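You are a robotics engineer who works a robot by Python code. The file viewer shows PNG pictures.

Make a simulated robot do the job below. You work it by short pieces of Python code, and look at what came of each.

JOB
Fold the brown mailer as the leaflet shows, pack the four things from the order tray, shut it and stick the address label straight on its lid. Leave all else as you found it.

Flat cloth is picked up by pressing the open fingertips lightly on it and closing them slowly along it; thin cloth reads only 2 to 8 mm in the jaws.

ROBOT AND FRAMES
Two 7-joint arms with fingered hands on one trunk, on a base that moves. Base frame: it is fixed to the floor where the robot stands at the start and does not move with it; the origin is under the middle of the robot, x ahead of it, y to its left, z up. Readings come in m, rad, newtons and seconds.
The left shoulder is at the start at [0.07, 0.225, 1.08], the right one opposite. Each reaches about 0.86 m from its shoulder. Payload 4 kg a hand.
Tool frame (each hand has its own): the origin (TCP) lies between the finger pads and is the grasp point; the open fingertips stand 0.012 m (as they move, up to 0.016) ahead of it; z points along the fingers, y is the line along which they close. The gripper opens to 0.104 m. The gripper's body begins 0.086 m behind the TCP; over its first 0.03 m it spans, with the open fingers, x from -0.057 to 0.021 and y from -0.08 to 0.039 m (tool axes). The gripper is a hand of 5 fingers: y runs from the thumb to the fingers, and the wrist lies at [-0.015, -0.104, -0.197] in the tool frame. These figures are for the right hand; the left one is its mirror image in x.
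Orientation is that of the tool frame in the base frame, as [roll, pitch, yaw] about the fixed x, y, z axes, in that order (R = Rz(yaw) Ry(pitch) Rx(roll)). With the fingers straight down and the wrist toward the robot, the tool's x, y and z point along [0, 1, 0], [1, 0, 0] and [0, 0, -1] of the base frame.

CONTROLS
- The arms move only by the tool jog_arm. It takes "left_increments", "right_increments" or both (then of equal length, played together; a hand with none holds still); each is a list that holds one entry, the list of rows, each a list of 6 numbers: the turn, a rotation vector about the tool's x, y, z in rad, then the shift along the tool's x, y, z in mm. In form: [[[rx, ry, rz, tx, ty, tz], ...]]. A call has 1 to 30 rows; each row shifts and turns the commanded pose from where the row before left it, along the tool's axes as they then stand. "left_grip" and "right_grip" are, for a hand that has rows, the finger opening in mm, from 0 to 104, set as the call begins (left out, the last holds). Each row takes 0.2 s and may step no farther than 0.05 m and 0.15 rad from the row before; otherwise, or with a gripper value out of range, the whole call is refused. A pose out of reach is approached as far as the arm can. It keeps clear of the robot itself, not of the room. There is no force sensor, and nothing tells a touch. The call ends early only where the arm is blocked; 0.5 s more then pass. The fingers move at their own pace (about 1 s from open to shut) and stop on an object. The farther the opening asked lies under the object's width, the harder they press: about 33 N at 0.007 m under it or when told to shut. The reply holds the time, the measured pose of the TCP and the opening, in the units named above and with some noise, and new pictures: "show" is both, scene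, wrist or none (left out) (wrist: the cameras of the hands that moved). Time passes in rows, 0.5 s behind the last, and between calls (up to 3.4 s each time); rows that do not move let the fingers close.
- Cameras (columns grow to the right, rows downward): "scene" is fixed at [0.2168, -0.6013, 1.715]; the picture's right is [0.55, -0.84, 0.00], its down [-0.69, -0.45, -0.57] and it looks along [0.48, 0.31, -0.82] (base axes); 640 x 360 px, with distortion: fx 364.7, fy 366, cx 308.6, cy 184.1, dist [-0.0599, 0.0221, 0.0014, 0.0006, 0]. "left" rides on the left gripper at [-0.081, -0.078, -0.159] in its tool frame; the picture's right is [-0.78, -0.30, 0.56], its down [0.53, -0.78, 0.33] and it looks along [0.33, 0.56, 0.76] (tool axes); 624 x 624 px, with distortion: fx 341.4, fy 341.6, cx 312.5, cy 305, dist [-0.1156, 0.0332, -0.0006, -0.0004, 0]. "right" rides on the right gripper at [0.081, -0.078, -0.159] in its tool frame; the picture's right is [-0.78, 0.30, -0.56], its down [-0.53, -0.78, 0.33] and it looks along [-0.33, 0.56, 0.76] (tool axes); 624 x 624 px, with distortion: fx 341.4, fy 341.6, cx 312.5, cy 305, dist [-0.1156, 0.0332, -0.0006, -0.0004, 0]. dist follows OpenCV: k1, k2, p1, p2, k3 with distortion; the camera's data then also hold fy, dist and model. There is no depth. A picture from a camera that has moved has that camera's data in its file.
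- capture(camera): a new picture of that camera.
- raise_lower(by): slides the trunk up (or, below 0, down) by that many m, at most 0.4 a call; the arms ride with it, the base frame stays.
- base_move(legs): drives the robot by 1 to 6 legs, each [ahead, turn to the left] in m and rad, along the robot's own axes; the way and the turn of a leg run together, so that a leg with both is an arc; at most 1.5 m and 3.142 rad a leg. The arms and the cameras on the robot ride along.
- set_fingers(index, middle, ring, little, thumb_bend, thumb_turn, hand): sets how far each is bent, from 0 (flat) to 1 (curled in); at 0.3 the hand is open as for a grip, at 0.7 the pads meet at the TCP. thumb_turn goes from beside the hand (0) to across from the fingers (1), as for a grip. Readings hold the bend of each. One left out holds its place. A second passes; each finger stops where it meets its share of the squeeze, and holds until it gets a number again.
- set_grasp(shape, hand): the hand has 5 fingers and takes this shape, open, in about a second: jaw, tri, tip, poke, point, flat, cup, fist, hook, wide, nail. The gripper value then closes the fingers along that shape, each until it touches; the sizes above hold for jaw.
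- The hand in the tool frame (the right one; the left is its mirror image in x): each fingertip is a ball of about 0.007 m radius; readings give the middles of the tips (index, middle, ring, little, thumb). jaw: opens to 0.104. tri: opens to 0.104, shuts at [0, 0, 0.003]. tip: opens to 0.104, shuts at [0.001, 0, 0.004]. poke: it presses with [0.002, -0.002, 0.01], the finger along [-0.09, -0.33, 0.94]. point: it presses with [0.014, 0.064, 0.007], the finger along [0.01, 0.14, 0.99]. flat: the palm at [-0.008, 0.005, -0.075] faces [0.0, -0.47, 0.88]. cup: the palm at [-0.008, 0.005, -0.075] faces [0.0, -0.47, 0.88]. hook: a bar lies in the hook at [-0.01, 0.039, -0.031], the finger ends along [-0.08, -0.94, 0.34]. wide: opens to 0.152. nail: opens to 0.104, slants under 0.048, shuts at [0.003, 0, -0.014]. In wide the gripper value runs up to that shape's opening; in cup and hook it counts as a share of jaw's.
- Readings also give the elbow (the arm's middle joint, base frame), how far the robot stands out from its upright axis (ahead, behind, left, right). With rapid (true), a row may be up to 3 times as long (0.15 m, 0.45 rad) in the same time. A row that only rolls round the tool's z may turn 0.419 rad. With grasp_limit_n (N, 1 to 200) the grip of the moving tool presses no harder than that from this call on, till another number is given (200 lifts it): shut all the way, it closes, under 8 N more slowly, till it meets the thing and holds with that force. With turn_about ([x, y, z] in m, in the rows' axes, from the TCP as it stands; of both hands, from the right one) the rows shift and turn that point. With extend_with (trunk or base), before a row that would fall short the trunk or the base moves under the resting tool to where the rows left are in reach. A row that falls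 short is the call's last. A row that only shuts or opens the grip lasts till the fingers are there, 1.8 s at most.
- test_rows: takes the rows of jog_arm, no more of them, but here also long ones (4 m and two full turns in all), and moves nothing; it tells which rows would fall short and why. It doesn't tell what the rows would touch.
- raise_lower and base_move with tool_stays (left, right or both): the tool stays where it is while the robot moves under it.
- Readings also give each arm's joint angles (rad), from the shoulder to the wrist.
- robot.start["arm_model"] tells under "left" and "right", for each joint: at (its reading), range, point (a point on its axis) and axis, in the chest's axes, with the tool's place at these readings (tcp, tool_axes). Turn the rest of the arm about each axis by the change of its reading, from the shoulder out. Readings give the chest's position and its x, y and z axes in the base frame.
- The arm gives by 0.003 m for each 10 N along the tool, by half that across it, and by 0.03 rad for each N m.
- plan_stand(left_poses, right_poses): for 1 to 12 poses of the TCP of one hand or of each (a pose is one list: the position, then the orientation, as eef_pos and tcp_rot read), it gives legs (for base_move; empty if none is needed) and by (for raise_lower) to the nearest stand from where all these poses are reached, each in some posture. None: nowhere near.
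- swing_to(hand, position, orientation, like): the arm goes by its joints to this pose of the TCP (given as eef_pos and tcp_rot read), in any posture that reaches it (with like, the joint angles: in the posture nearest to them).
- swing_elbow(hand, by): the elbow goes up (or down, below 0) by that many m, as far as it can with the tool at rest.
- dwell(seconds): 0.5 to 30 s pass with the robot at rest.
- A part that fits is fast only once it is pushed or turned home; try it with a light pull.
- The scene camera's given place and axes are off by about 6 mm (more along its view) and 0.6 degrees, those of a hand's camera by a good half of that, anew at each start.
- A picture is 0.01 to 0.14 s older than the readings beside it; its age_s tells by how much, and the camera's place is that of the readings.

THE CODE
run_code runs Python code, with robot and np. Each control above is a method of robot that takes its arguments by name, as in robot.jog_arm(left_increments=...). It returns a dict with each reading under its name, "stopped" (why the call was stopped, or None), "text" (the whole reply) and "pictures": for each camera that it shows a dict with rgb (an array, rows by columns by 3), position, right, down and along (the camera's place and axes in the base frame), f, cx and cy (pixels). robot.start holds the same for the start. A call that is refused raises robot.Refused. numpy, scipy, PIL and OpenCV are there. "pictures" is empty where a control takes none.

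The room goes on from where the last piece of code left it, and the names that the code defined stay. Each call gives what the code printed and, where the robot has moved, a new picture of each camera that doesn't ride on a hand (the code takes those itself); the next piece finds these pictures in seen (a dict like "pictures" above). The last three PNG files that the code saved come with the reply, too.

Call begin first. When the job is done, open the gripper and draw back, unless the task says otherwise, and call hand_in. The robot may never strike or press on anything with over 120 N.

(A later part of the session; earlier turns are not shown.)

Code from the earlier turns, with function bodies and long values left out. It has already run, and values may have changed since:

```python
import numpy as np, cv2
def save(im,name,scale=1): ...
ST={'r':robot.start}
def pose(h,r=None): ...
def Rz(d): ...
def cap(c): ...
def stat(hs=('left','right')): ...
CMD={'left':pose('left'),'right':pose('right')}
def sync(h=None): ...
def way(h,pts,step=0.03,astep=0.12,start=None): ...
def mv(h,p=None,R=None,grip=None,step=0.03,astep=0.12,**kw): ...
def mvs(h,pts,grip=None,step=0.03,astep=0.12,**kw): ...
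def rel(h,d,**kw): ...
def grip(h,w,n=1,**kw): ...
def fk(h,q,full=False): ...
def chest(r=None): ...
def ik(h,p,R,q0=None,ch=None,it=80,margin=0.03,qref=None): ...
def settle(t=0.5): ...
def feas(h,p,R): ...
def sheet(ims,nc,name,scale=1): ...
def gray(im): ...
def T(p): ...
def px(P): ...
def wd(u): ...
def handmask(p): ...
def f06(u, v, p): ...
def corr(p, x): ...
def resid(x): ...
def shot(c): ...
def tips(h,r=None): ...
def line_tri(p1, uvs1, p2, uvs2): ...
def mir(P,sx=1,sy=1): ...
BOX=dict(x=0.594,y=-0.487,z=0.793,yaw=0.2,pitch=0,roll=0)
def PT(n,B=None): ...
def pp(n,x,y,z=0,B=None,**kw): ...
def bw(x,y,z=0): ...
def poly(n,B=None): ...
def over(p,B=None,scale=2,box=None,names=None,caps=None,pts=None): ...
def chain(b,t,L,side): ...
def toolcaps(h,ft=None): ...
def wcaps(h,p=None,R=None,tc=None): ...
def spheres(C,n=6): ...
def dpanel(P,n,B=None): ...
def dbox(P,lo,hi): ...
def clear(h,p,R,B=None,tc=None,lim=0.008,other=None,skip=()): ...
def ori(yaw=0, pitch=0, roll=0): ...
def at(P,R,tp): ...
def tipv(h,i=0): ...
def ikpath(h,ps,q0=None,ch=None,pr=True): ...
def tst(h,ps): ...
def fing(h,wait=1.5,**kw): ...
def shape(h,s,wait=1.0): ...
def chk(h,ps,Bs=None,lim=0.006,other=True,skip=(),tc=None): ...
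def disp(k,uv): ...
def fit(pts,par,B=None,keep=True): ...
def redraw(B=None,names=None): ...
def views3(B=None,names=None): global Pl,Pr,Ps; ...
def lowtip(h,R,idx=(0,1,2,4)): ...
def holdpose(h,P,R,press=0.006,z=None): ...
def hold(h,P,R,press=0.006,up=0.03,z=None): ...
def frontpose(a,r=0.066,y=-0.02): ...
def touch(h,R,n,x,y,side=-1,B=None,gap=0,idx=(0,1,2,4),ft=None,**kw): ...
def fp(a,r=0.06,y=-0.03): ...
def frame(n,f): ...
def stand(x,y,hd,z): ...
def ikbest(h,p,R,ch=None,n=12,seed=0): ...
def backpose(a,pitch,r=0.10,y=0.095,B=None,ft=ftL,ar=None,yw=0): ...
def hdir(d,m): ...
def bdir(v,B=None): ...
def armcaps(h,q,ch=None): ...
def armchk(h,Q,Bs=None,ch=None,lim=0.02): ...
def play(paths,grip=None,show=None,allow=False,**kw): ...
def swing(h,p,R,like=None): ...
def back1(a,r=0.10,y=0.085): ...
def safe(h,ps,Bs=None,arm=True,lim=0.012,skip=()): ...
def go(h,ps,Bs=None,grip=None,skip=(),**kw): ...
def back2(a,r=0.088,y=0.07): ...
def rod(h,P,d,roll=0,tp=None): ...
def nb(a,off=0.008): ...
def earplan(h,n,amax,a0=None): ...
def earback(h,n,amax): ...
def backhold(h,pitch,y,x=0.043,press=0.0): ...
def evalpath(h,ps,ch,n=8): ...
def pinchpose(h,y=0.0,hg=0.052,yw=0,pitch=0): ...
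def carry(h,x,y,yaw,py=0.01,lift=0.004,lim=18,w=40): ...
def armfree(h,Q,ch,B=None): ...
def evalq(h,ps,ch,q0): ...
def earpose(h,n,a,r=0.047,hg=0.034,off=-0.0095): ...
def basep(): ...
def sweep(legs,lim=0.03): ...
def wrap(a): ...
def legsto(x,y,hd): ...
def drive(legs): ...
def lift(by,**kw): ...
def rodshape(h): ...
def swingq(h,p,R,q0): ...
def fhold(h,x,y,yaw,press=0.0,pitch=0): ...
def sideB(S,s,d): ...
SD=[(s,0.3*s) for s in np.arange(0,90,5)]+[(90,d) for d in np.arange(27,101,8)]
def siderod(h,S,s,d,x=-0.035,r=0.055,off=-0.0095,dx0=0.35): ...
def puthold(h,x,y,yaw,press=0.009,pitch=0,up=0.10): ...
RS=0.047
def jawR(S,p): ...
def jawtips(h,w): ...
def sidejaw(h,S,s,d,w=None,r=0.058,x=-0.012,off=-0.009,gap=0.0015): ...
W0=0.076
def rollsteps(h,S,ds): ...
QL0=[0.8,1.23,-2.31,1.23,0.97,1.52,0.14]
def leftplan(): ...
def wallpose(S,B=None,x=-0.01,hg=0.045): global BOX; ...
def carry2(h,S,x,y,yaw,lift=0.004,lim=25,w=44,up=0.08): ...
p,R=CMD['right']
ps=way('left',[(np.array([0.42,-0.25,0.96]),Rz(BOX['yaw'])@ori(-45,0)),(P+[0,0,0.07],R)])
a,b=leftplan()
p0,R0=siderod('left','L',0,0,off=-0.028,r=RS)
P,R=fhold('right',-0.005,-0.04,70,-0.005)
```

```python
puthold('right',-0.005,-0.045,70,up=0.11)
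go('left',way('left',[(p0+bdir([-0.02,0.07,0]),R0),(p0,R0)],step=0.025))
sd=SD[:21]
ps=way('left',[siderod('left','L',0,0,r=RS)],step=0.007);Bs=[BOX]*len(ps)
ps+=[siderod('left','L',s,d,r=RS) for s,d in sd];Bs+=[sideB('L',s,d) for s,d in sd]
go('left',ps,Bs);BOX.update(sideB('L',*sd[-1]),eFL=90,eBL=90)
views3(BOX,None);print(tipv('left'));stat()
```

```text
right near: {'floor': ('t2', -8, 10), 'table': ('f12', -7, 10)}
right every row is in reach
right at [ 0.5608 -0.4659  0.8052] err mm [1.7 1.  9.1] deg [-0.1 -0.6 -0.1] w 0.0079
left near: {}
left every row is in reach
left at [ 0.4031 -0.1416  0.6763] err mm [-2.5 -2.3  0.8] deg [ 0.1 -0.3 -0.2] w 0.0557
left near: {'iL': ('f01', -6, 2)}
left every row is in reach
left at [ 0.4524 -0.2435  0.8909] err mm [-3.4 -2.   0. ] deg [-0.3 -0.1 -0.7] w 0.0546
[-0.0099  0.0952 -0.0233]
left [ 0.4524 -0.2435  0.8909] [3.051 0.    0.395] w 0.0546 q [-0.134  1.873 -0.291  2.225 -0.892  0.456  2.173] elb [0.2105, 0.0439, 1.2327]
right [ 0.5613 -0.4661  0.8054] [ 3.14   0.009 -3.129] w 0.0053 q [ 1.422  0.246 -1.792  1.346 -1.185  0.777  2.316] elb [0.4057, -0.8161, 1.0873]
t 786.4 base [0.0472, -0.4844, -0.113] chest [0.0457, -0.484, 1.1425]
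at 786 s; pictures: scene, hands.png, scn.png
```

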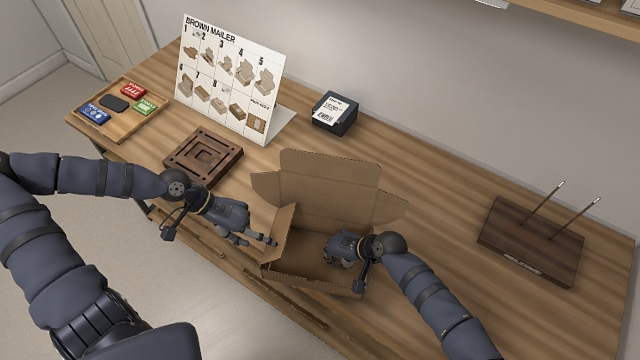

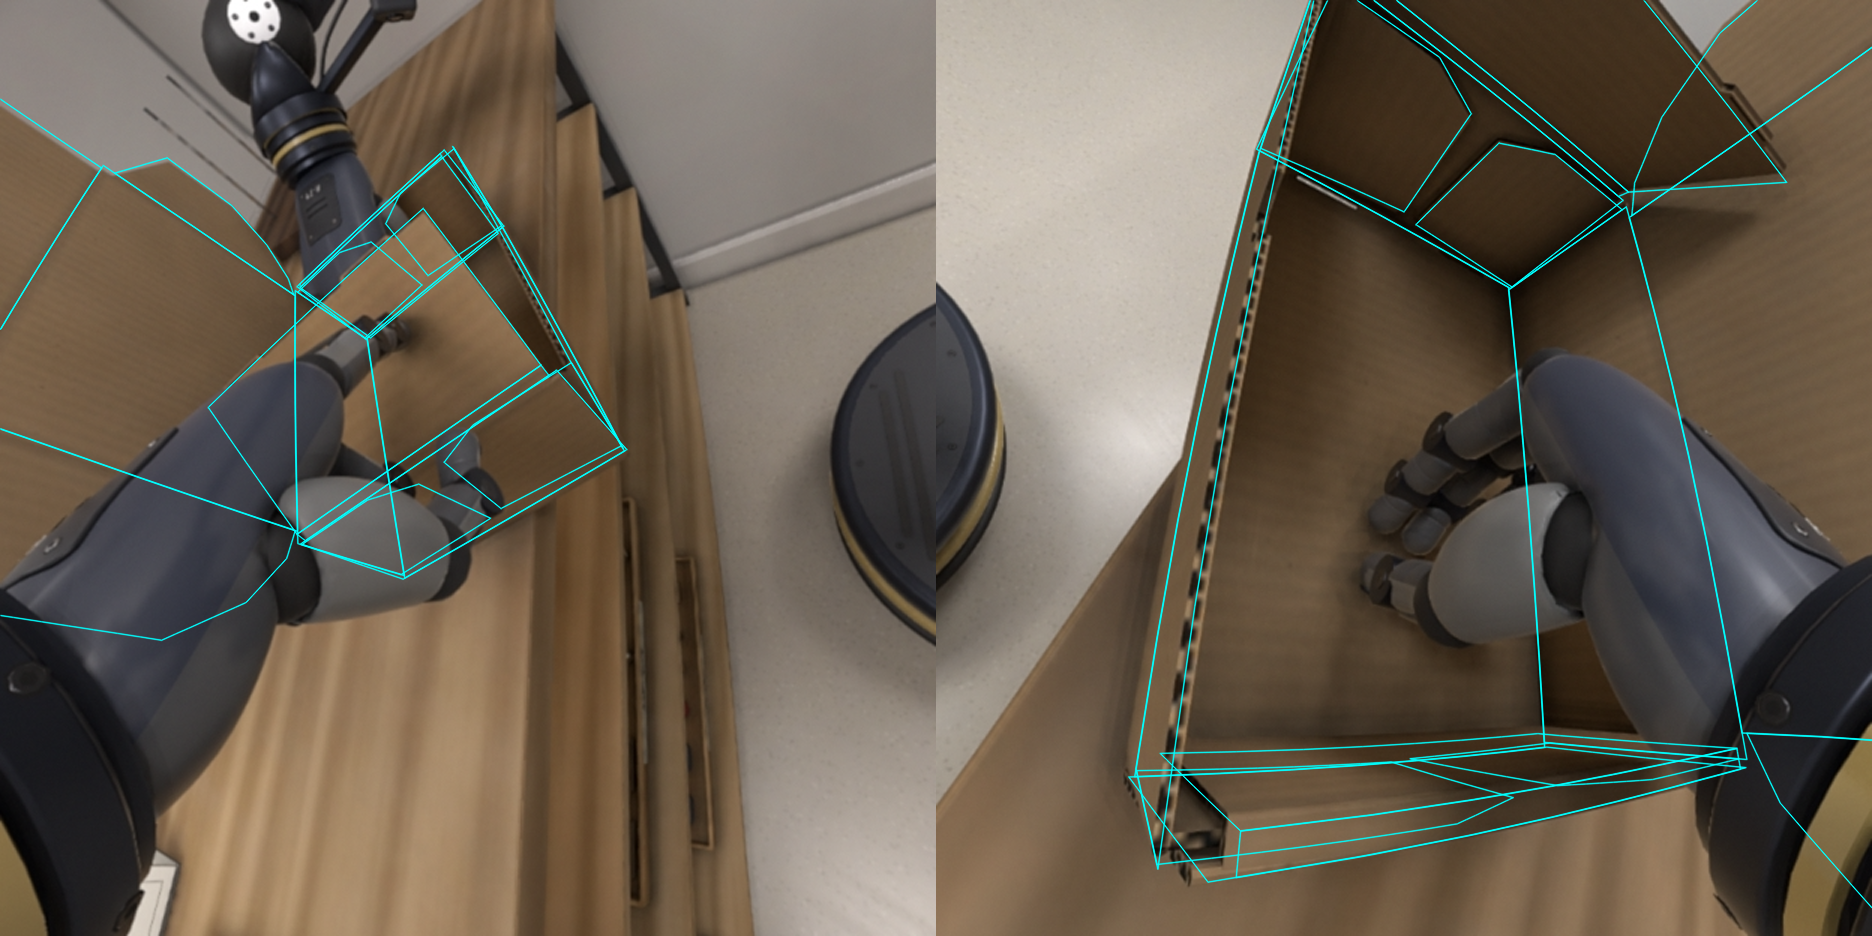

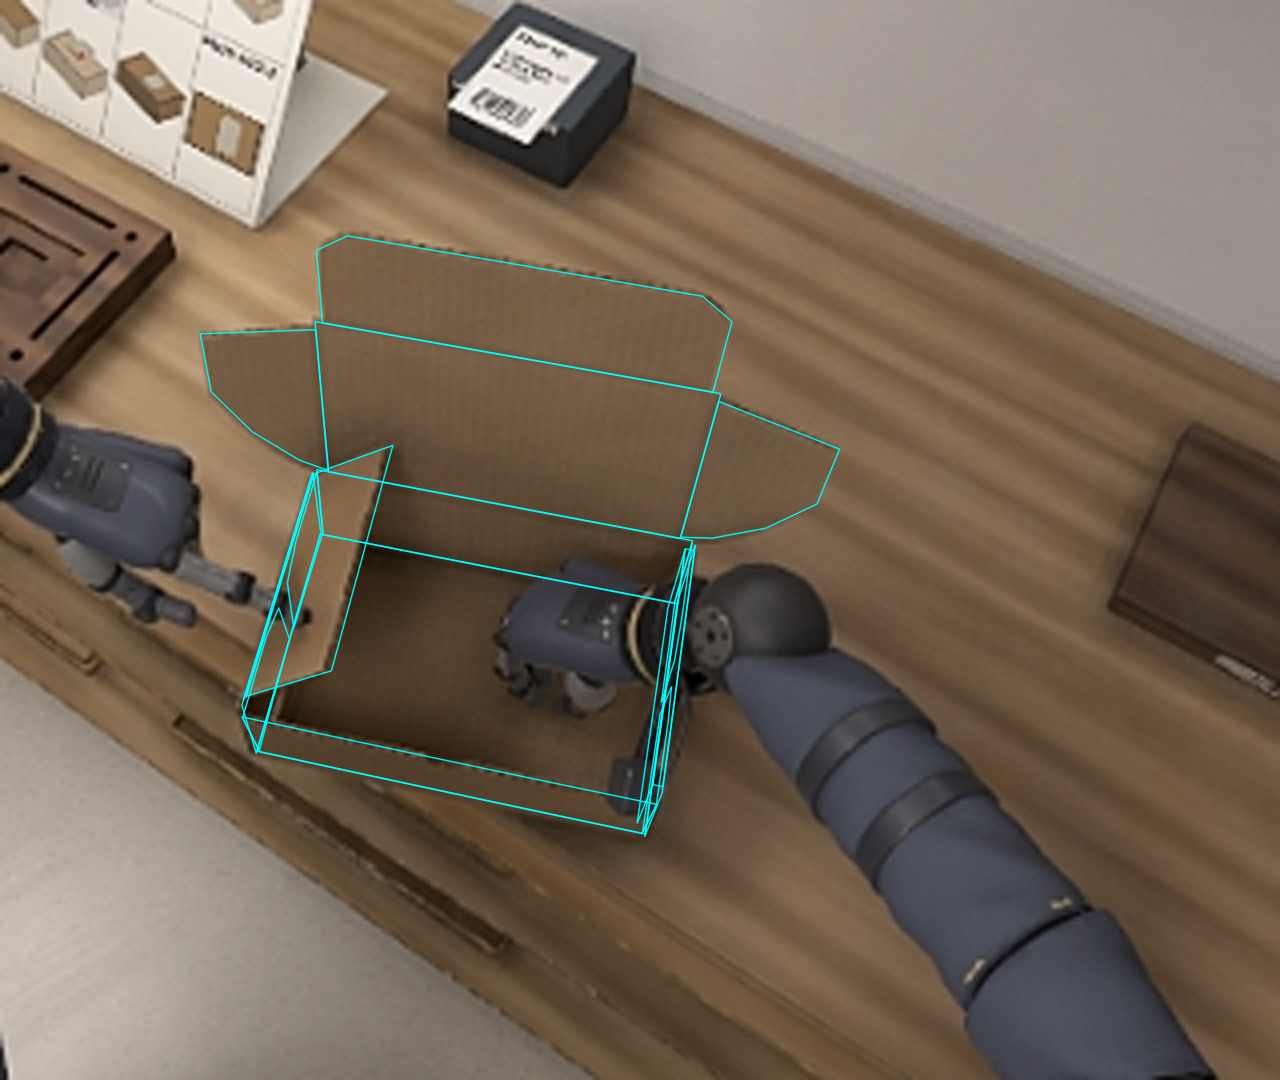

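```python
sd=SD[21:]
ps=[siderod('left','L',s,d,r=RS) for s,d in sd]
while not tst('left',ps): ps=ps[:-1];sd=sd[:-1]
print(sd[-1])
go('left',ps,[sideB('L',s,d) for s,d in sd]);A=shot('right')
ps=ps[::-1][1:]+[siderod('left','L',90,43,r=RS)]
p,R=ps[-1];ps+=way('left',[p+bdir([0,0.05,0.015]),p+bdir([0,0.11,0.02])],start=ps[-1],step=0.012)
BOX.update(sideB('L',64,55))
go('left',ps,skip=('iL',))
shape('left','jaw');grip('left',76,grasp_limit_n=200);settle(1)
views3(BOX,None);print(ST['r']['left_fingertips']);save(A['rgb'],'a.png',1)
```

```text
left every row is in reach
(90, np.int64(99))
left near: {'iL': ('f02', 1, 0)}
left every row is in reach
left near: {}
left every row is in reach
[[-0.0056, 0.0455, 0.0036], [0.0108, 0.046, 0.0032], [0.0273, 0.046, 0.0003], [0.0428, 0.0455, -0.0139], [-0.0007, -0.0466, 0.003]]
at 798 s; pictures: scene, hands.png, scn.png, a.png
```

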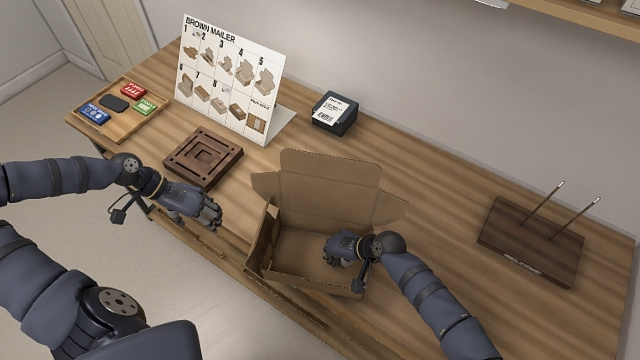

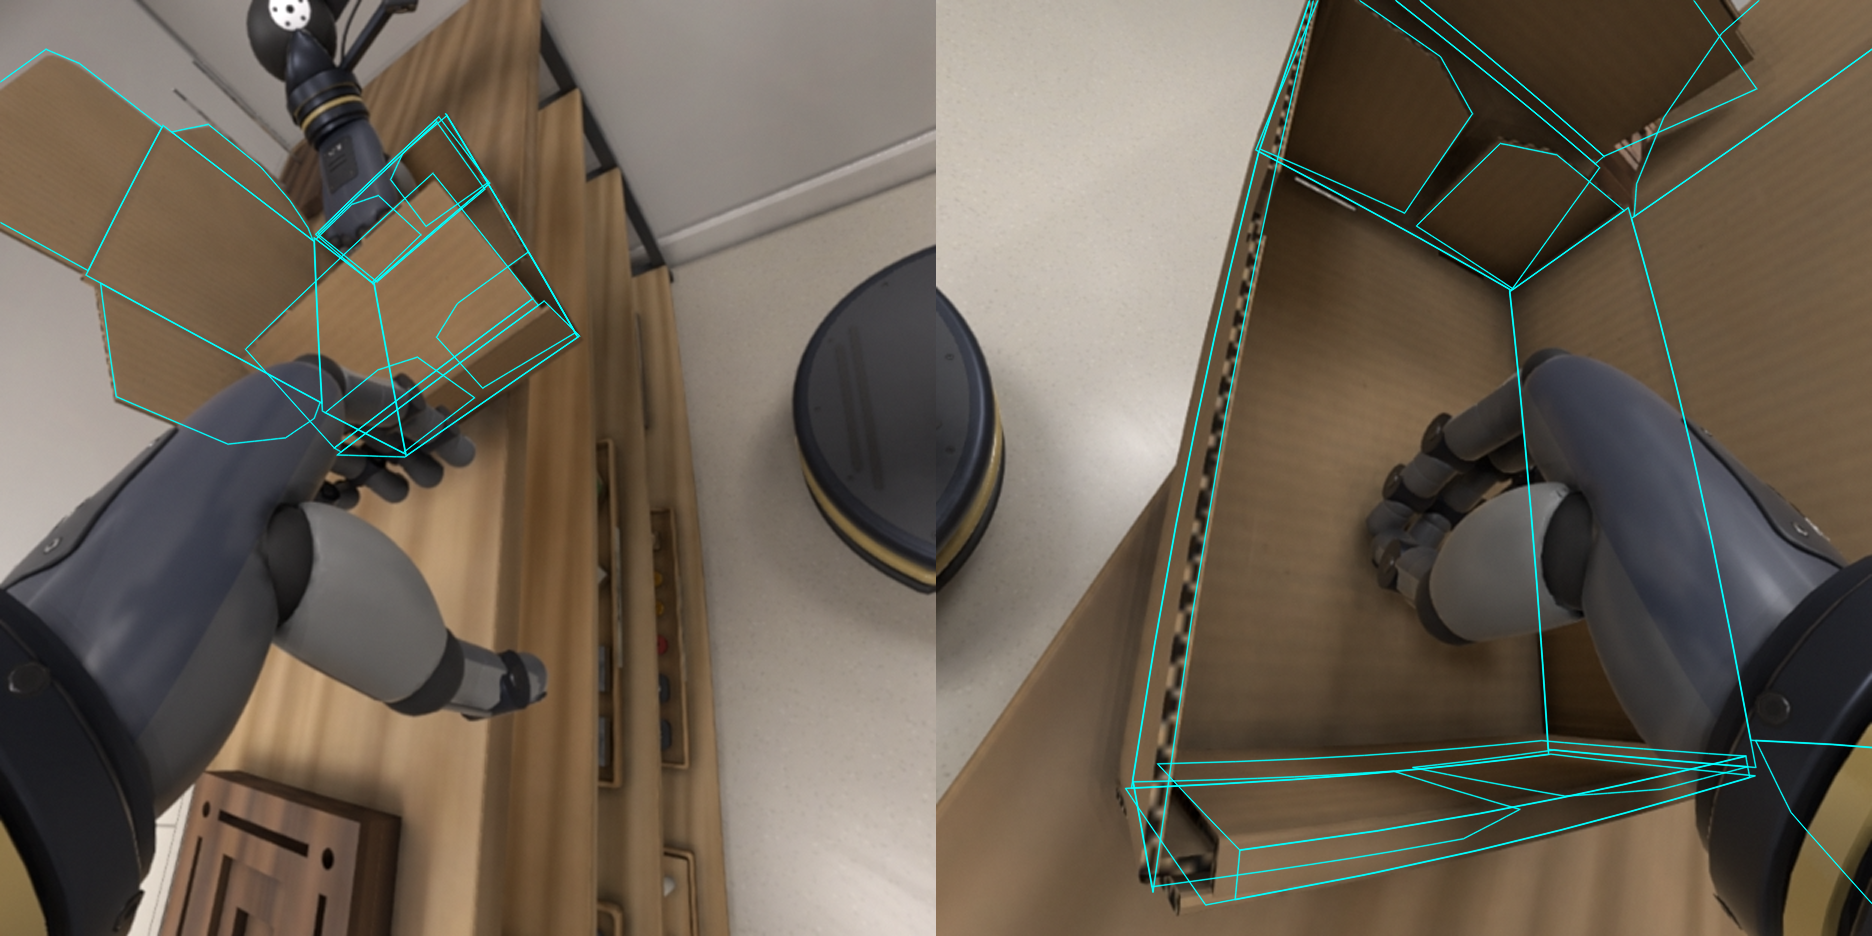

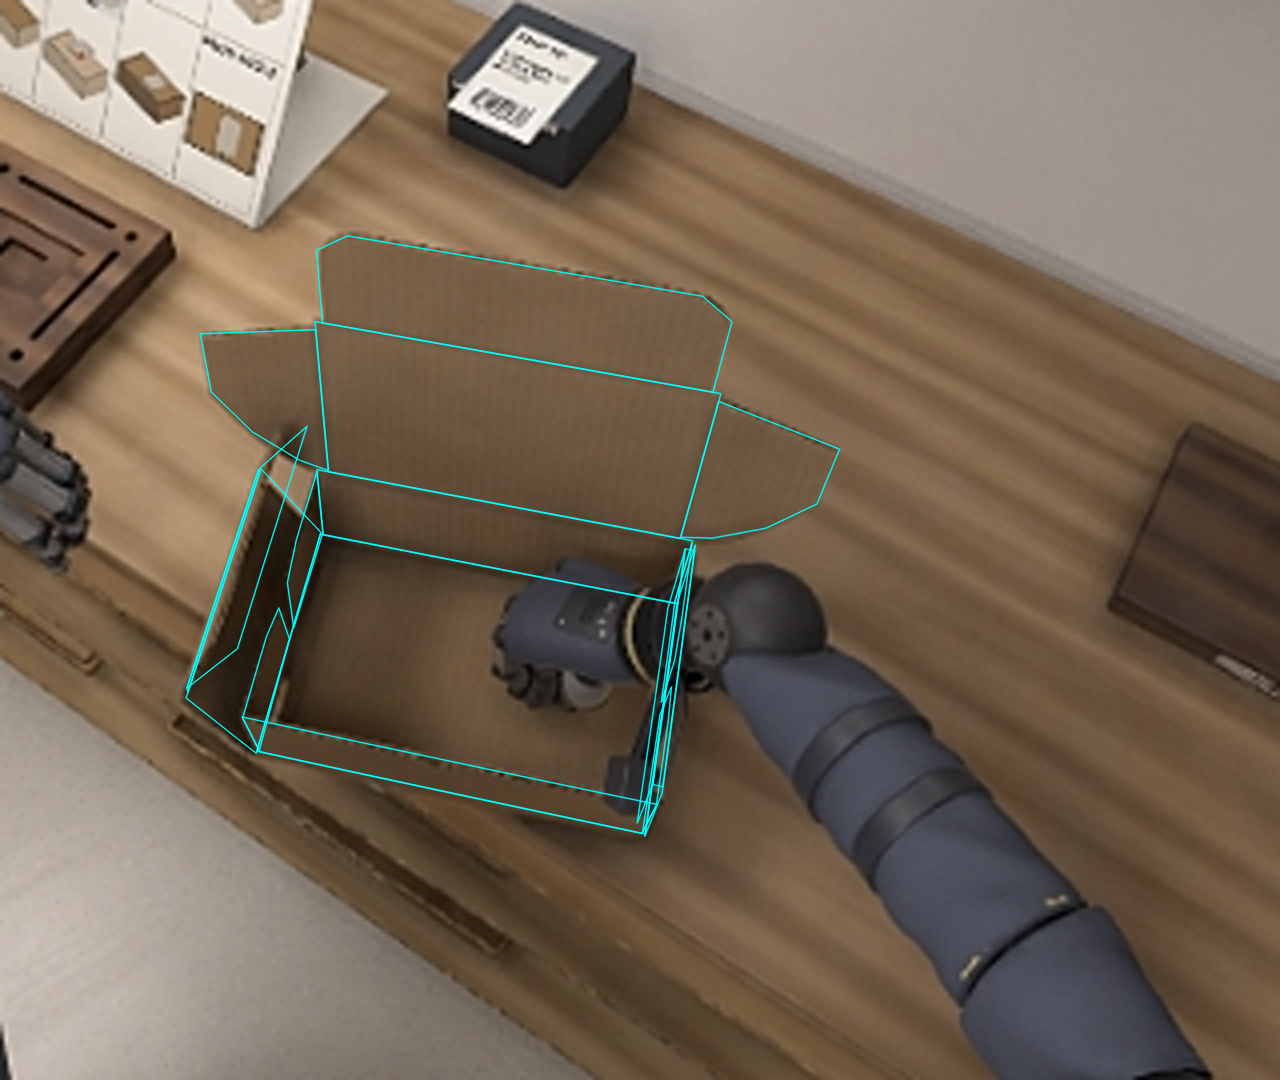

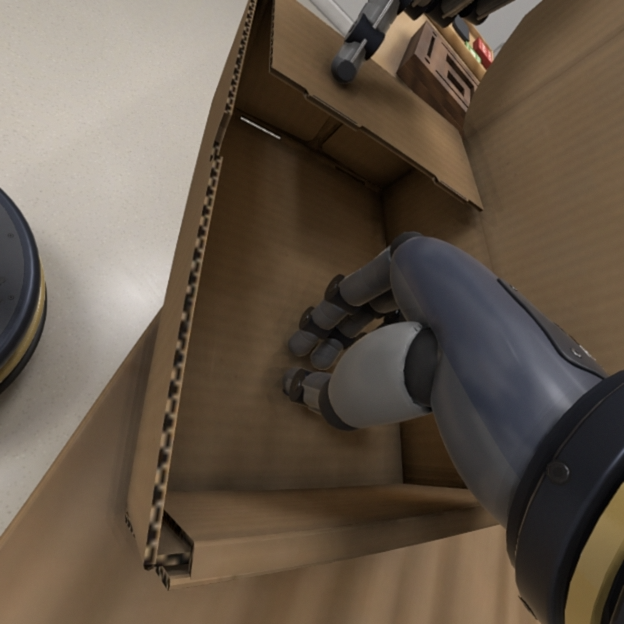

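```python
BOX.update(sideB('L',62,48),front=85.5)
SJ=[(62,48),(69,50),(76,53),(82,56),(88,58),(90,66),(90,74),(90,82),(90,90),(90,98)]
ps=[sidejaw('left','L',s,d,W0)[0] for s,d in SJ];Bs=[sideB('L',s,d) for s,d in SJ]
pre=way('left',[sidejaw('left','L',62,48,W0,off=-0.025)[0]],step=0.02);pre+=way('left',[ps[0]],start=pre[-1],step=0.008)
go('left',pre+ps,[BOX]*len(pre)+Bs);BOX.update(Bs[-1])
A=shot('right')
assert tst('left',[sidejaw('left','L',90,d)[0] for d in range(106,181,6)])
rollsteps('left','L',[106,118,130,141,151])
views3(BOX,None);save(A['rgb'],'a.png',1)
```

```text
left near: {'iL': ('f02', 1, 9), 'sL': ('t2', 9, 18), 'eFL': ('t2', 11, 18)}
left every row is in reach
left every row is in reach
106 66.8 0.0638 [-0.0022 -0.0009 -0.0002]
left at [ 0.4979 -0.3219  0.8512] err mm [-3.7 -1.1 -0.2] deg [-0.2 -0.4 -0.5] w 0.0638
118 61.0 0.0575 [-0.0008 -0.0023 -0.0007]
left at [ 0.4993 -0.3218  0.8442] err mm [-1.6 -2.9  0. ] deg [-0.3 -0.3 -0.4] w 0.0589
130 53.8 0.0541 [-0.0017  0.0001 -0.0004]
left at [ 0.4986 -0.3186  0.8401] err mm [-1.2 -2.5  2.2] deg [-0.1 -0.3 -0.4] w 0.0505
141 46.0 0.0471 [-0.0021 -0.001  -0.0006]
left at [ 0.4962 -0.3161  0.8341] err mm [-2.4 -3.2  1.3] deg [-0.4 -0.2 -0.4] w 0.0443
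left at [ 0.4966 -0.314   0.83  ] err mm [-2.  -1.1 -2.8] deg [-0.   0.1 -0.4] w 0.0346
151 38.1 0.0346 [-0.002  -0.0011 -0.0028]
at 813 s; pictures: scene, hands.png, scn.png, a.png
```

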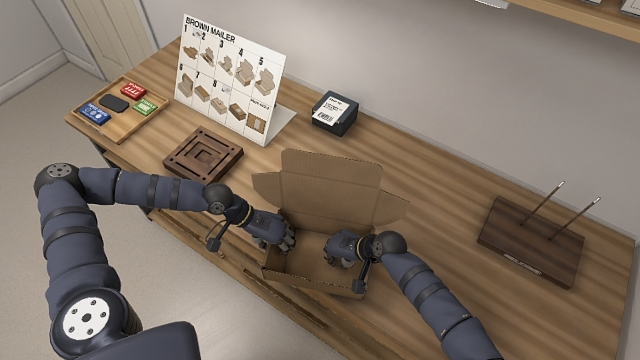

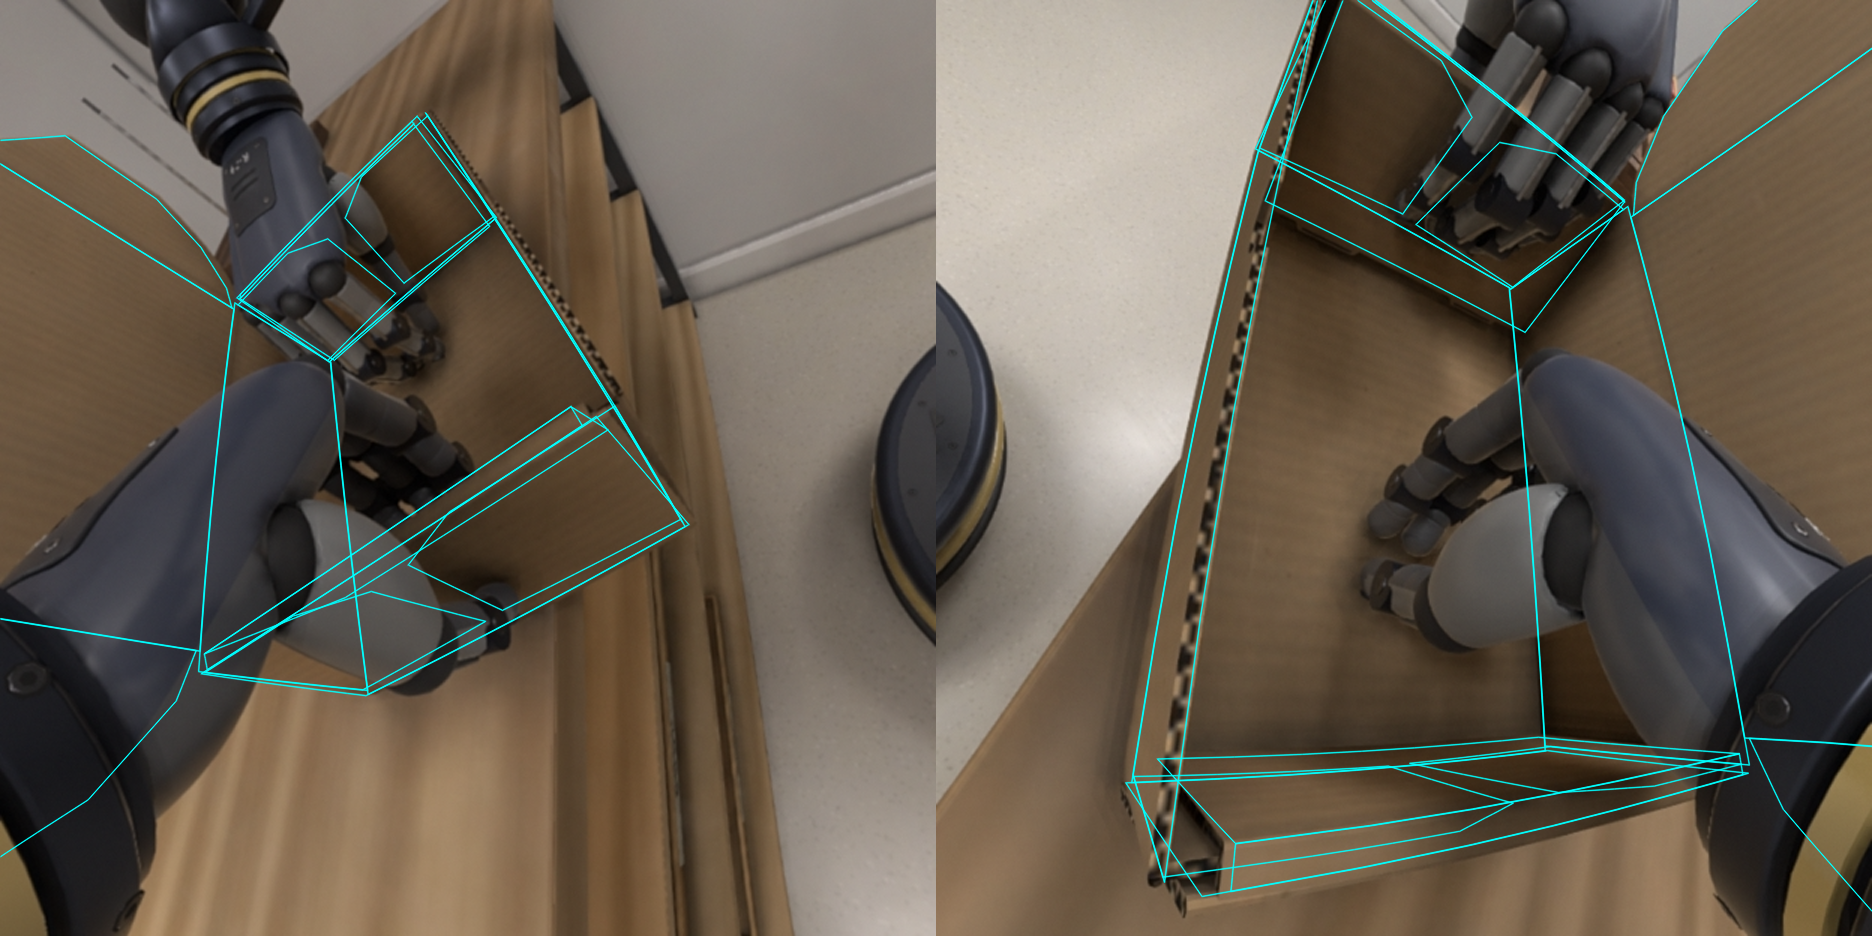

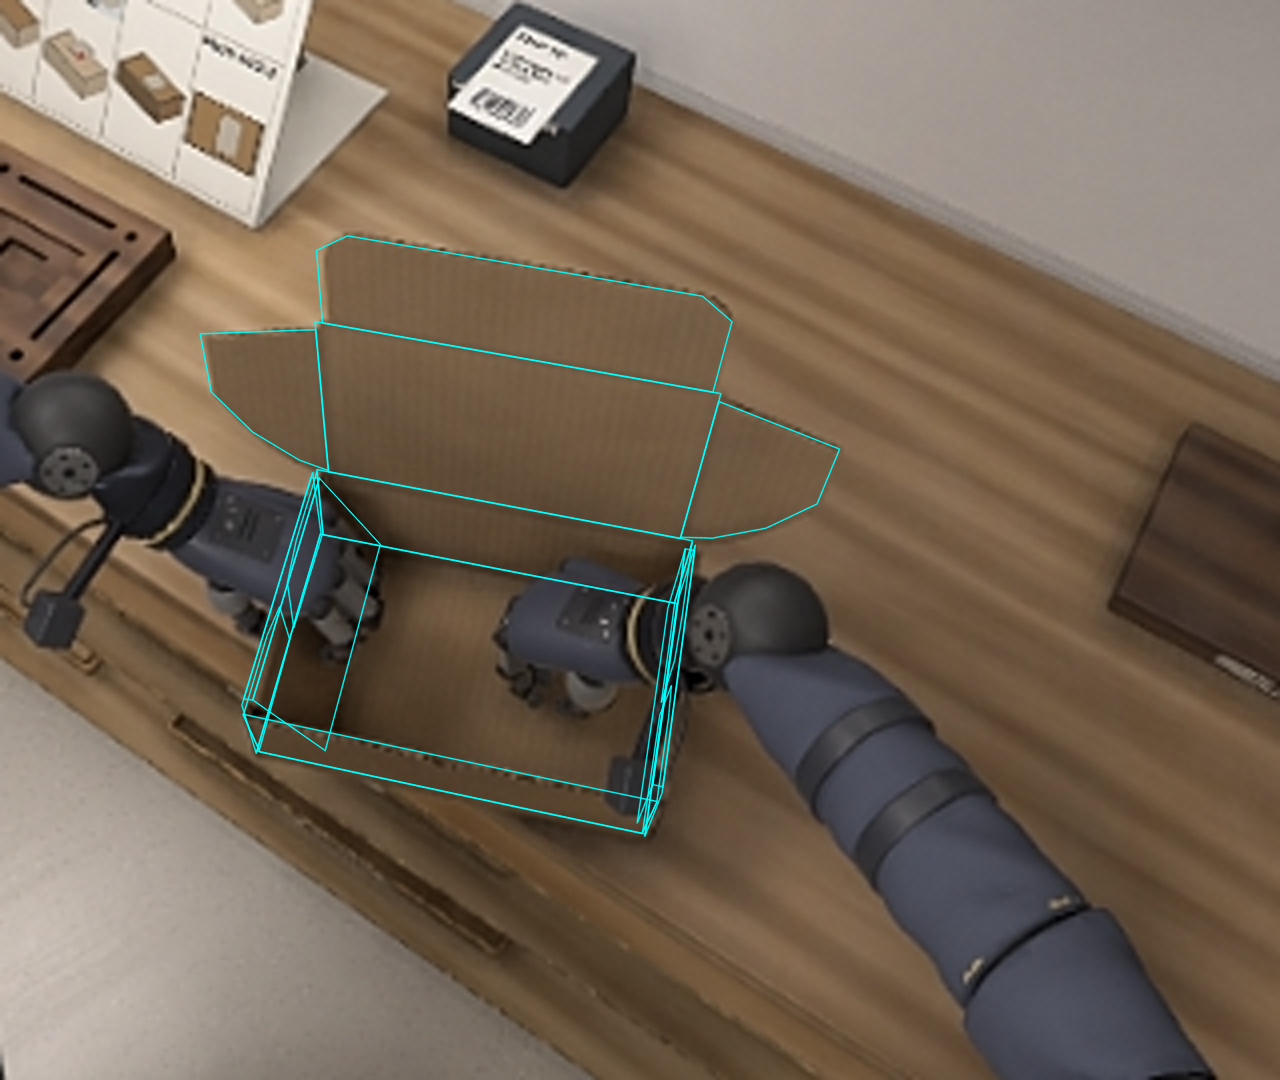

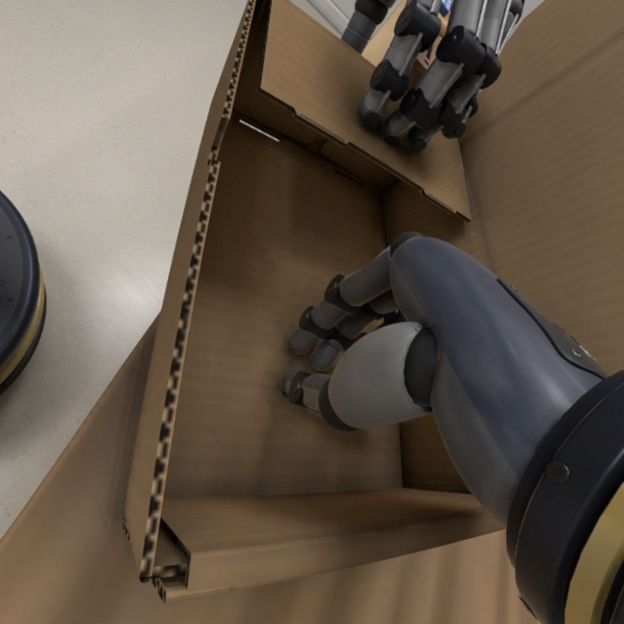

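```python
rollsteps('left','L',[160])
(p,R),w=sidejaw('left','L',90,178)
p=p+[0,0,0.005]+bdir([0,-0.002,0])
play({'left':way('left',[(p,R)],step=0.004,astep=0.04)})
grip('left',0,grasp_limit_n=35);settle(1.5)
print(ST['r']['left_gripper_width'],pose('left')[0]-CMD['left'][0],ST['r']['left_fingertips'])
BOX.update(sideB('L',90,180))
Pr=shot('right');save(Pr['rgb'][0:300,150:500],'a.png',3)
```

```text
left at [ 0.4951 -0.3124  0.8291] err mm [-2.2 -2.8  0.1] deg [ 0.1 -0.2 -0.2] w 0.0361
160 30.3 0.0277 [-0.002  -0.0007 -0.002 ]
left at [ 0.4934 -0.308   0.8276] err mm [-1.7 -4.4 -0.3] deg [ 0.3 -0.3 -0.4] w 0.0294
left at [ 0.4921 -0.3054  0.8265] err mm [-3.  -1.8 -1.4] deg [ 0.3 -0.3 -0.3] w 0.0176
0.0159 [-0.0038  0.0001 -0.0022] [[-0.0063, 0.014, 0.0019], [0.011, 0.0152, 0.0017], [0.0273, 0.0134, -0.0014], [0.0418, 0.0166, -0.0118], [-0.001, -0.0092, 0.0007]]
at 819 s; pictures: scene, a.png
```

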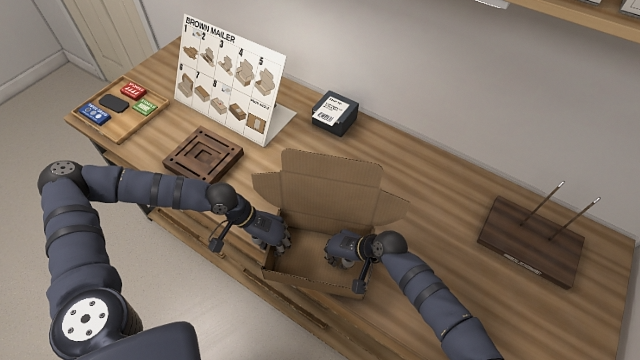

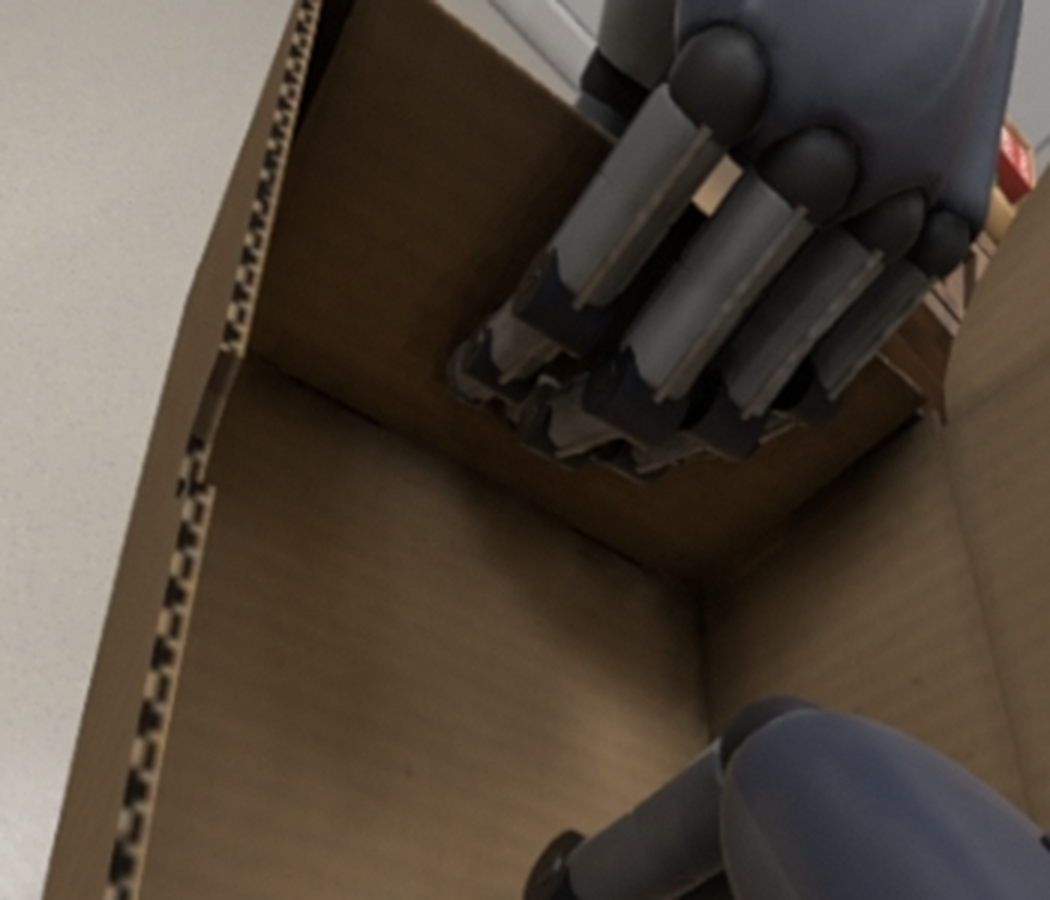

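```python
settle(1.0);print(ST['r']['left_gripper_width'])
p,R=CMD['left']
play({'left':way('left',[p+[0,0,0.002]],step=0.002)},grip={'left':0},grasp_limit_n=200)
for k in range(3):
    settle(0.7);print(ST['r']['left_gripper_width'],pose('left')[0]-CMD['left'][0])
print(ST['r']['left_fingertips'])
Pr=shot('right');save(np.clip(Pr['rgb'][0:300,150:500]*1.6,0,255).astype(np.uint8),'a.png',3)
```

```text
0.0132
left at [ 0.4908 -0.3032  0.8259] err mm [-4.3  0.4 -4. ] deg [ 0.4  0.1 -0.6] w 0.0106
0.0107 [-0.0043  0.0004 -0.0039]
0.0107 [-0.0042  0.0005 -0.0042]
0.0107 [-0.0042  0.0004 -0.0041]
[[-0.0059, 0.0123, 0.0031], [0.0114, 0.0132, 0.003], [0.0271, 0.0131, -0.0009], [0.042, 0.0133, -0.0129], [-0.0007, -0.006, 0.001]]
at 823 s; pictures: scene, a.png
```

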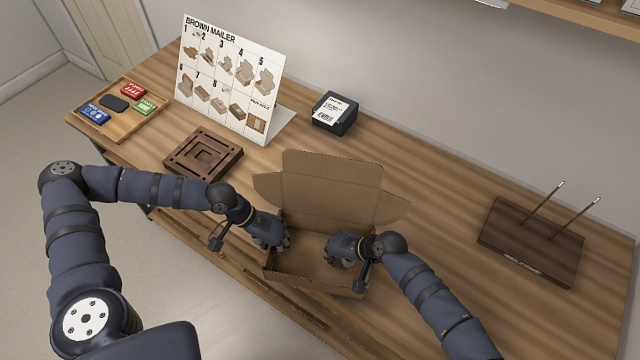

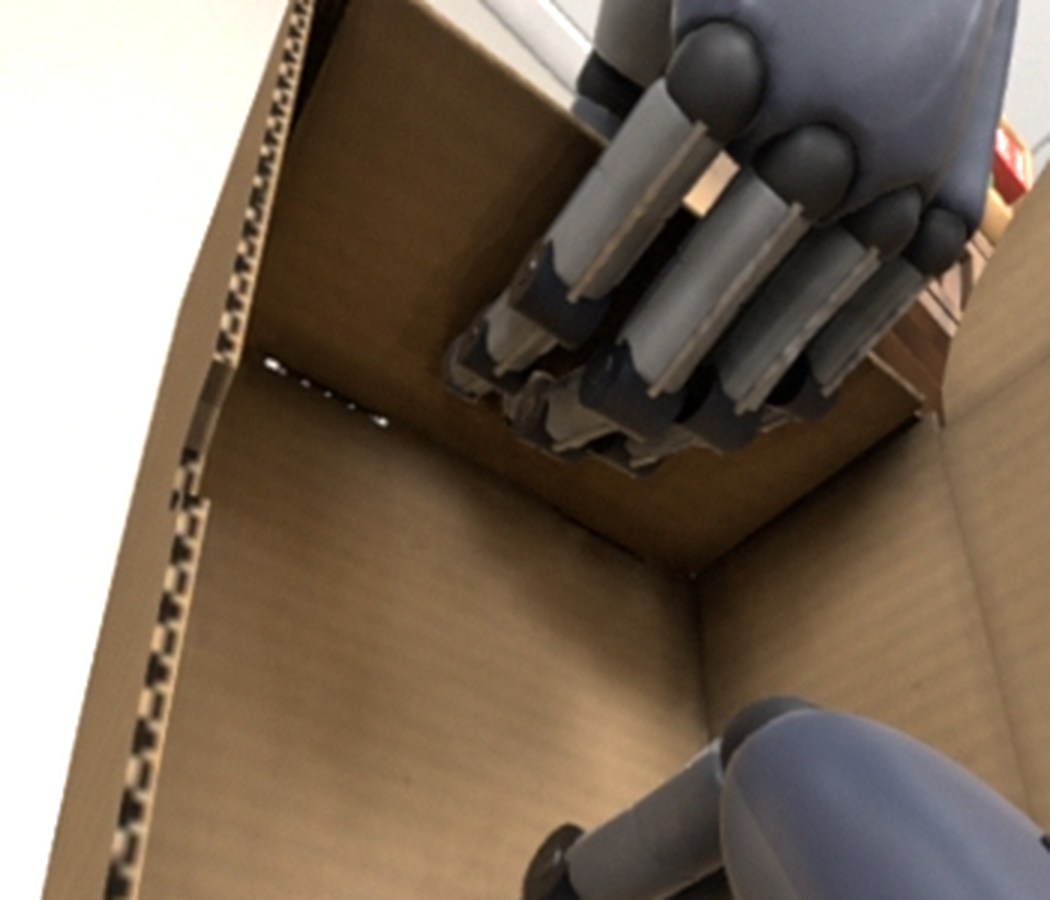

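```python
p,R=CMD['left']
play({'left':way('left',[p+[-0.002,0,-0.004]],step=0.002)})
grip('left',24);settle(0.5);grip('left',40);settle(0.5)
rel('left',[0,0,0.09],step=0.015)
A=shot('right')
p,R=CMD['right'];go('right',way('right',[p+[0,0,0.015],p+[0,0,0.13]],step=0.015))
BOX.update(front=86,back=87)
views3(BOX,None);save(np.clip(A['rgb'][0:300,150:500]*1.6,0,255).astype(np.uint8),'a.png',3)
```

```text
left at [ 0.4917 -0.3065  0.916 ] err mm [-1.4 -2.9  0.1] deg [ 0.2 -0.2 -0.3] w 0.0395
right near: {'floor': ('f12', -1, 0), 'table': ('f12', 1, 0)}
right every row is in reach
at 833 s; pictures: scene, hands.png, scn.png, a.png
```

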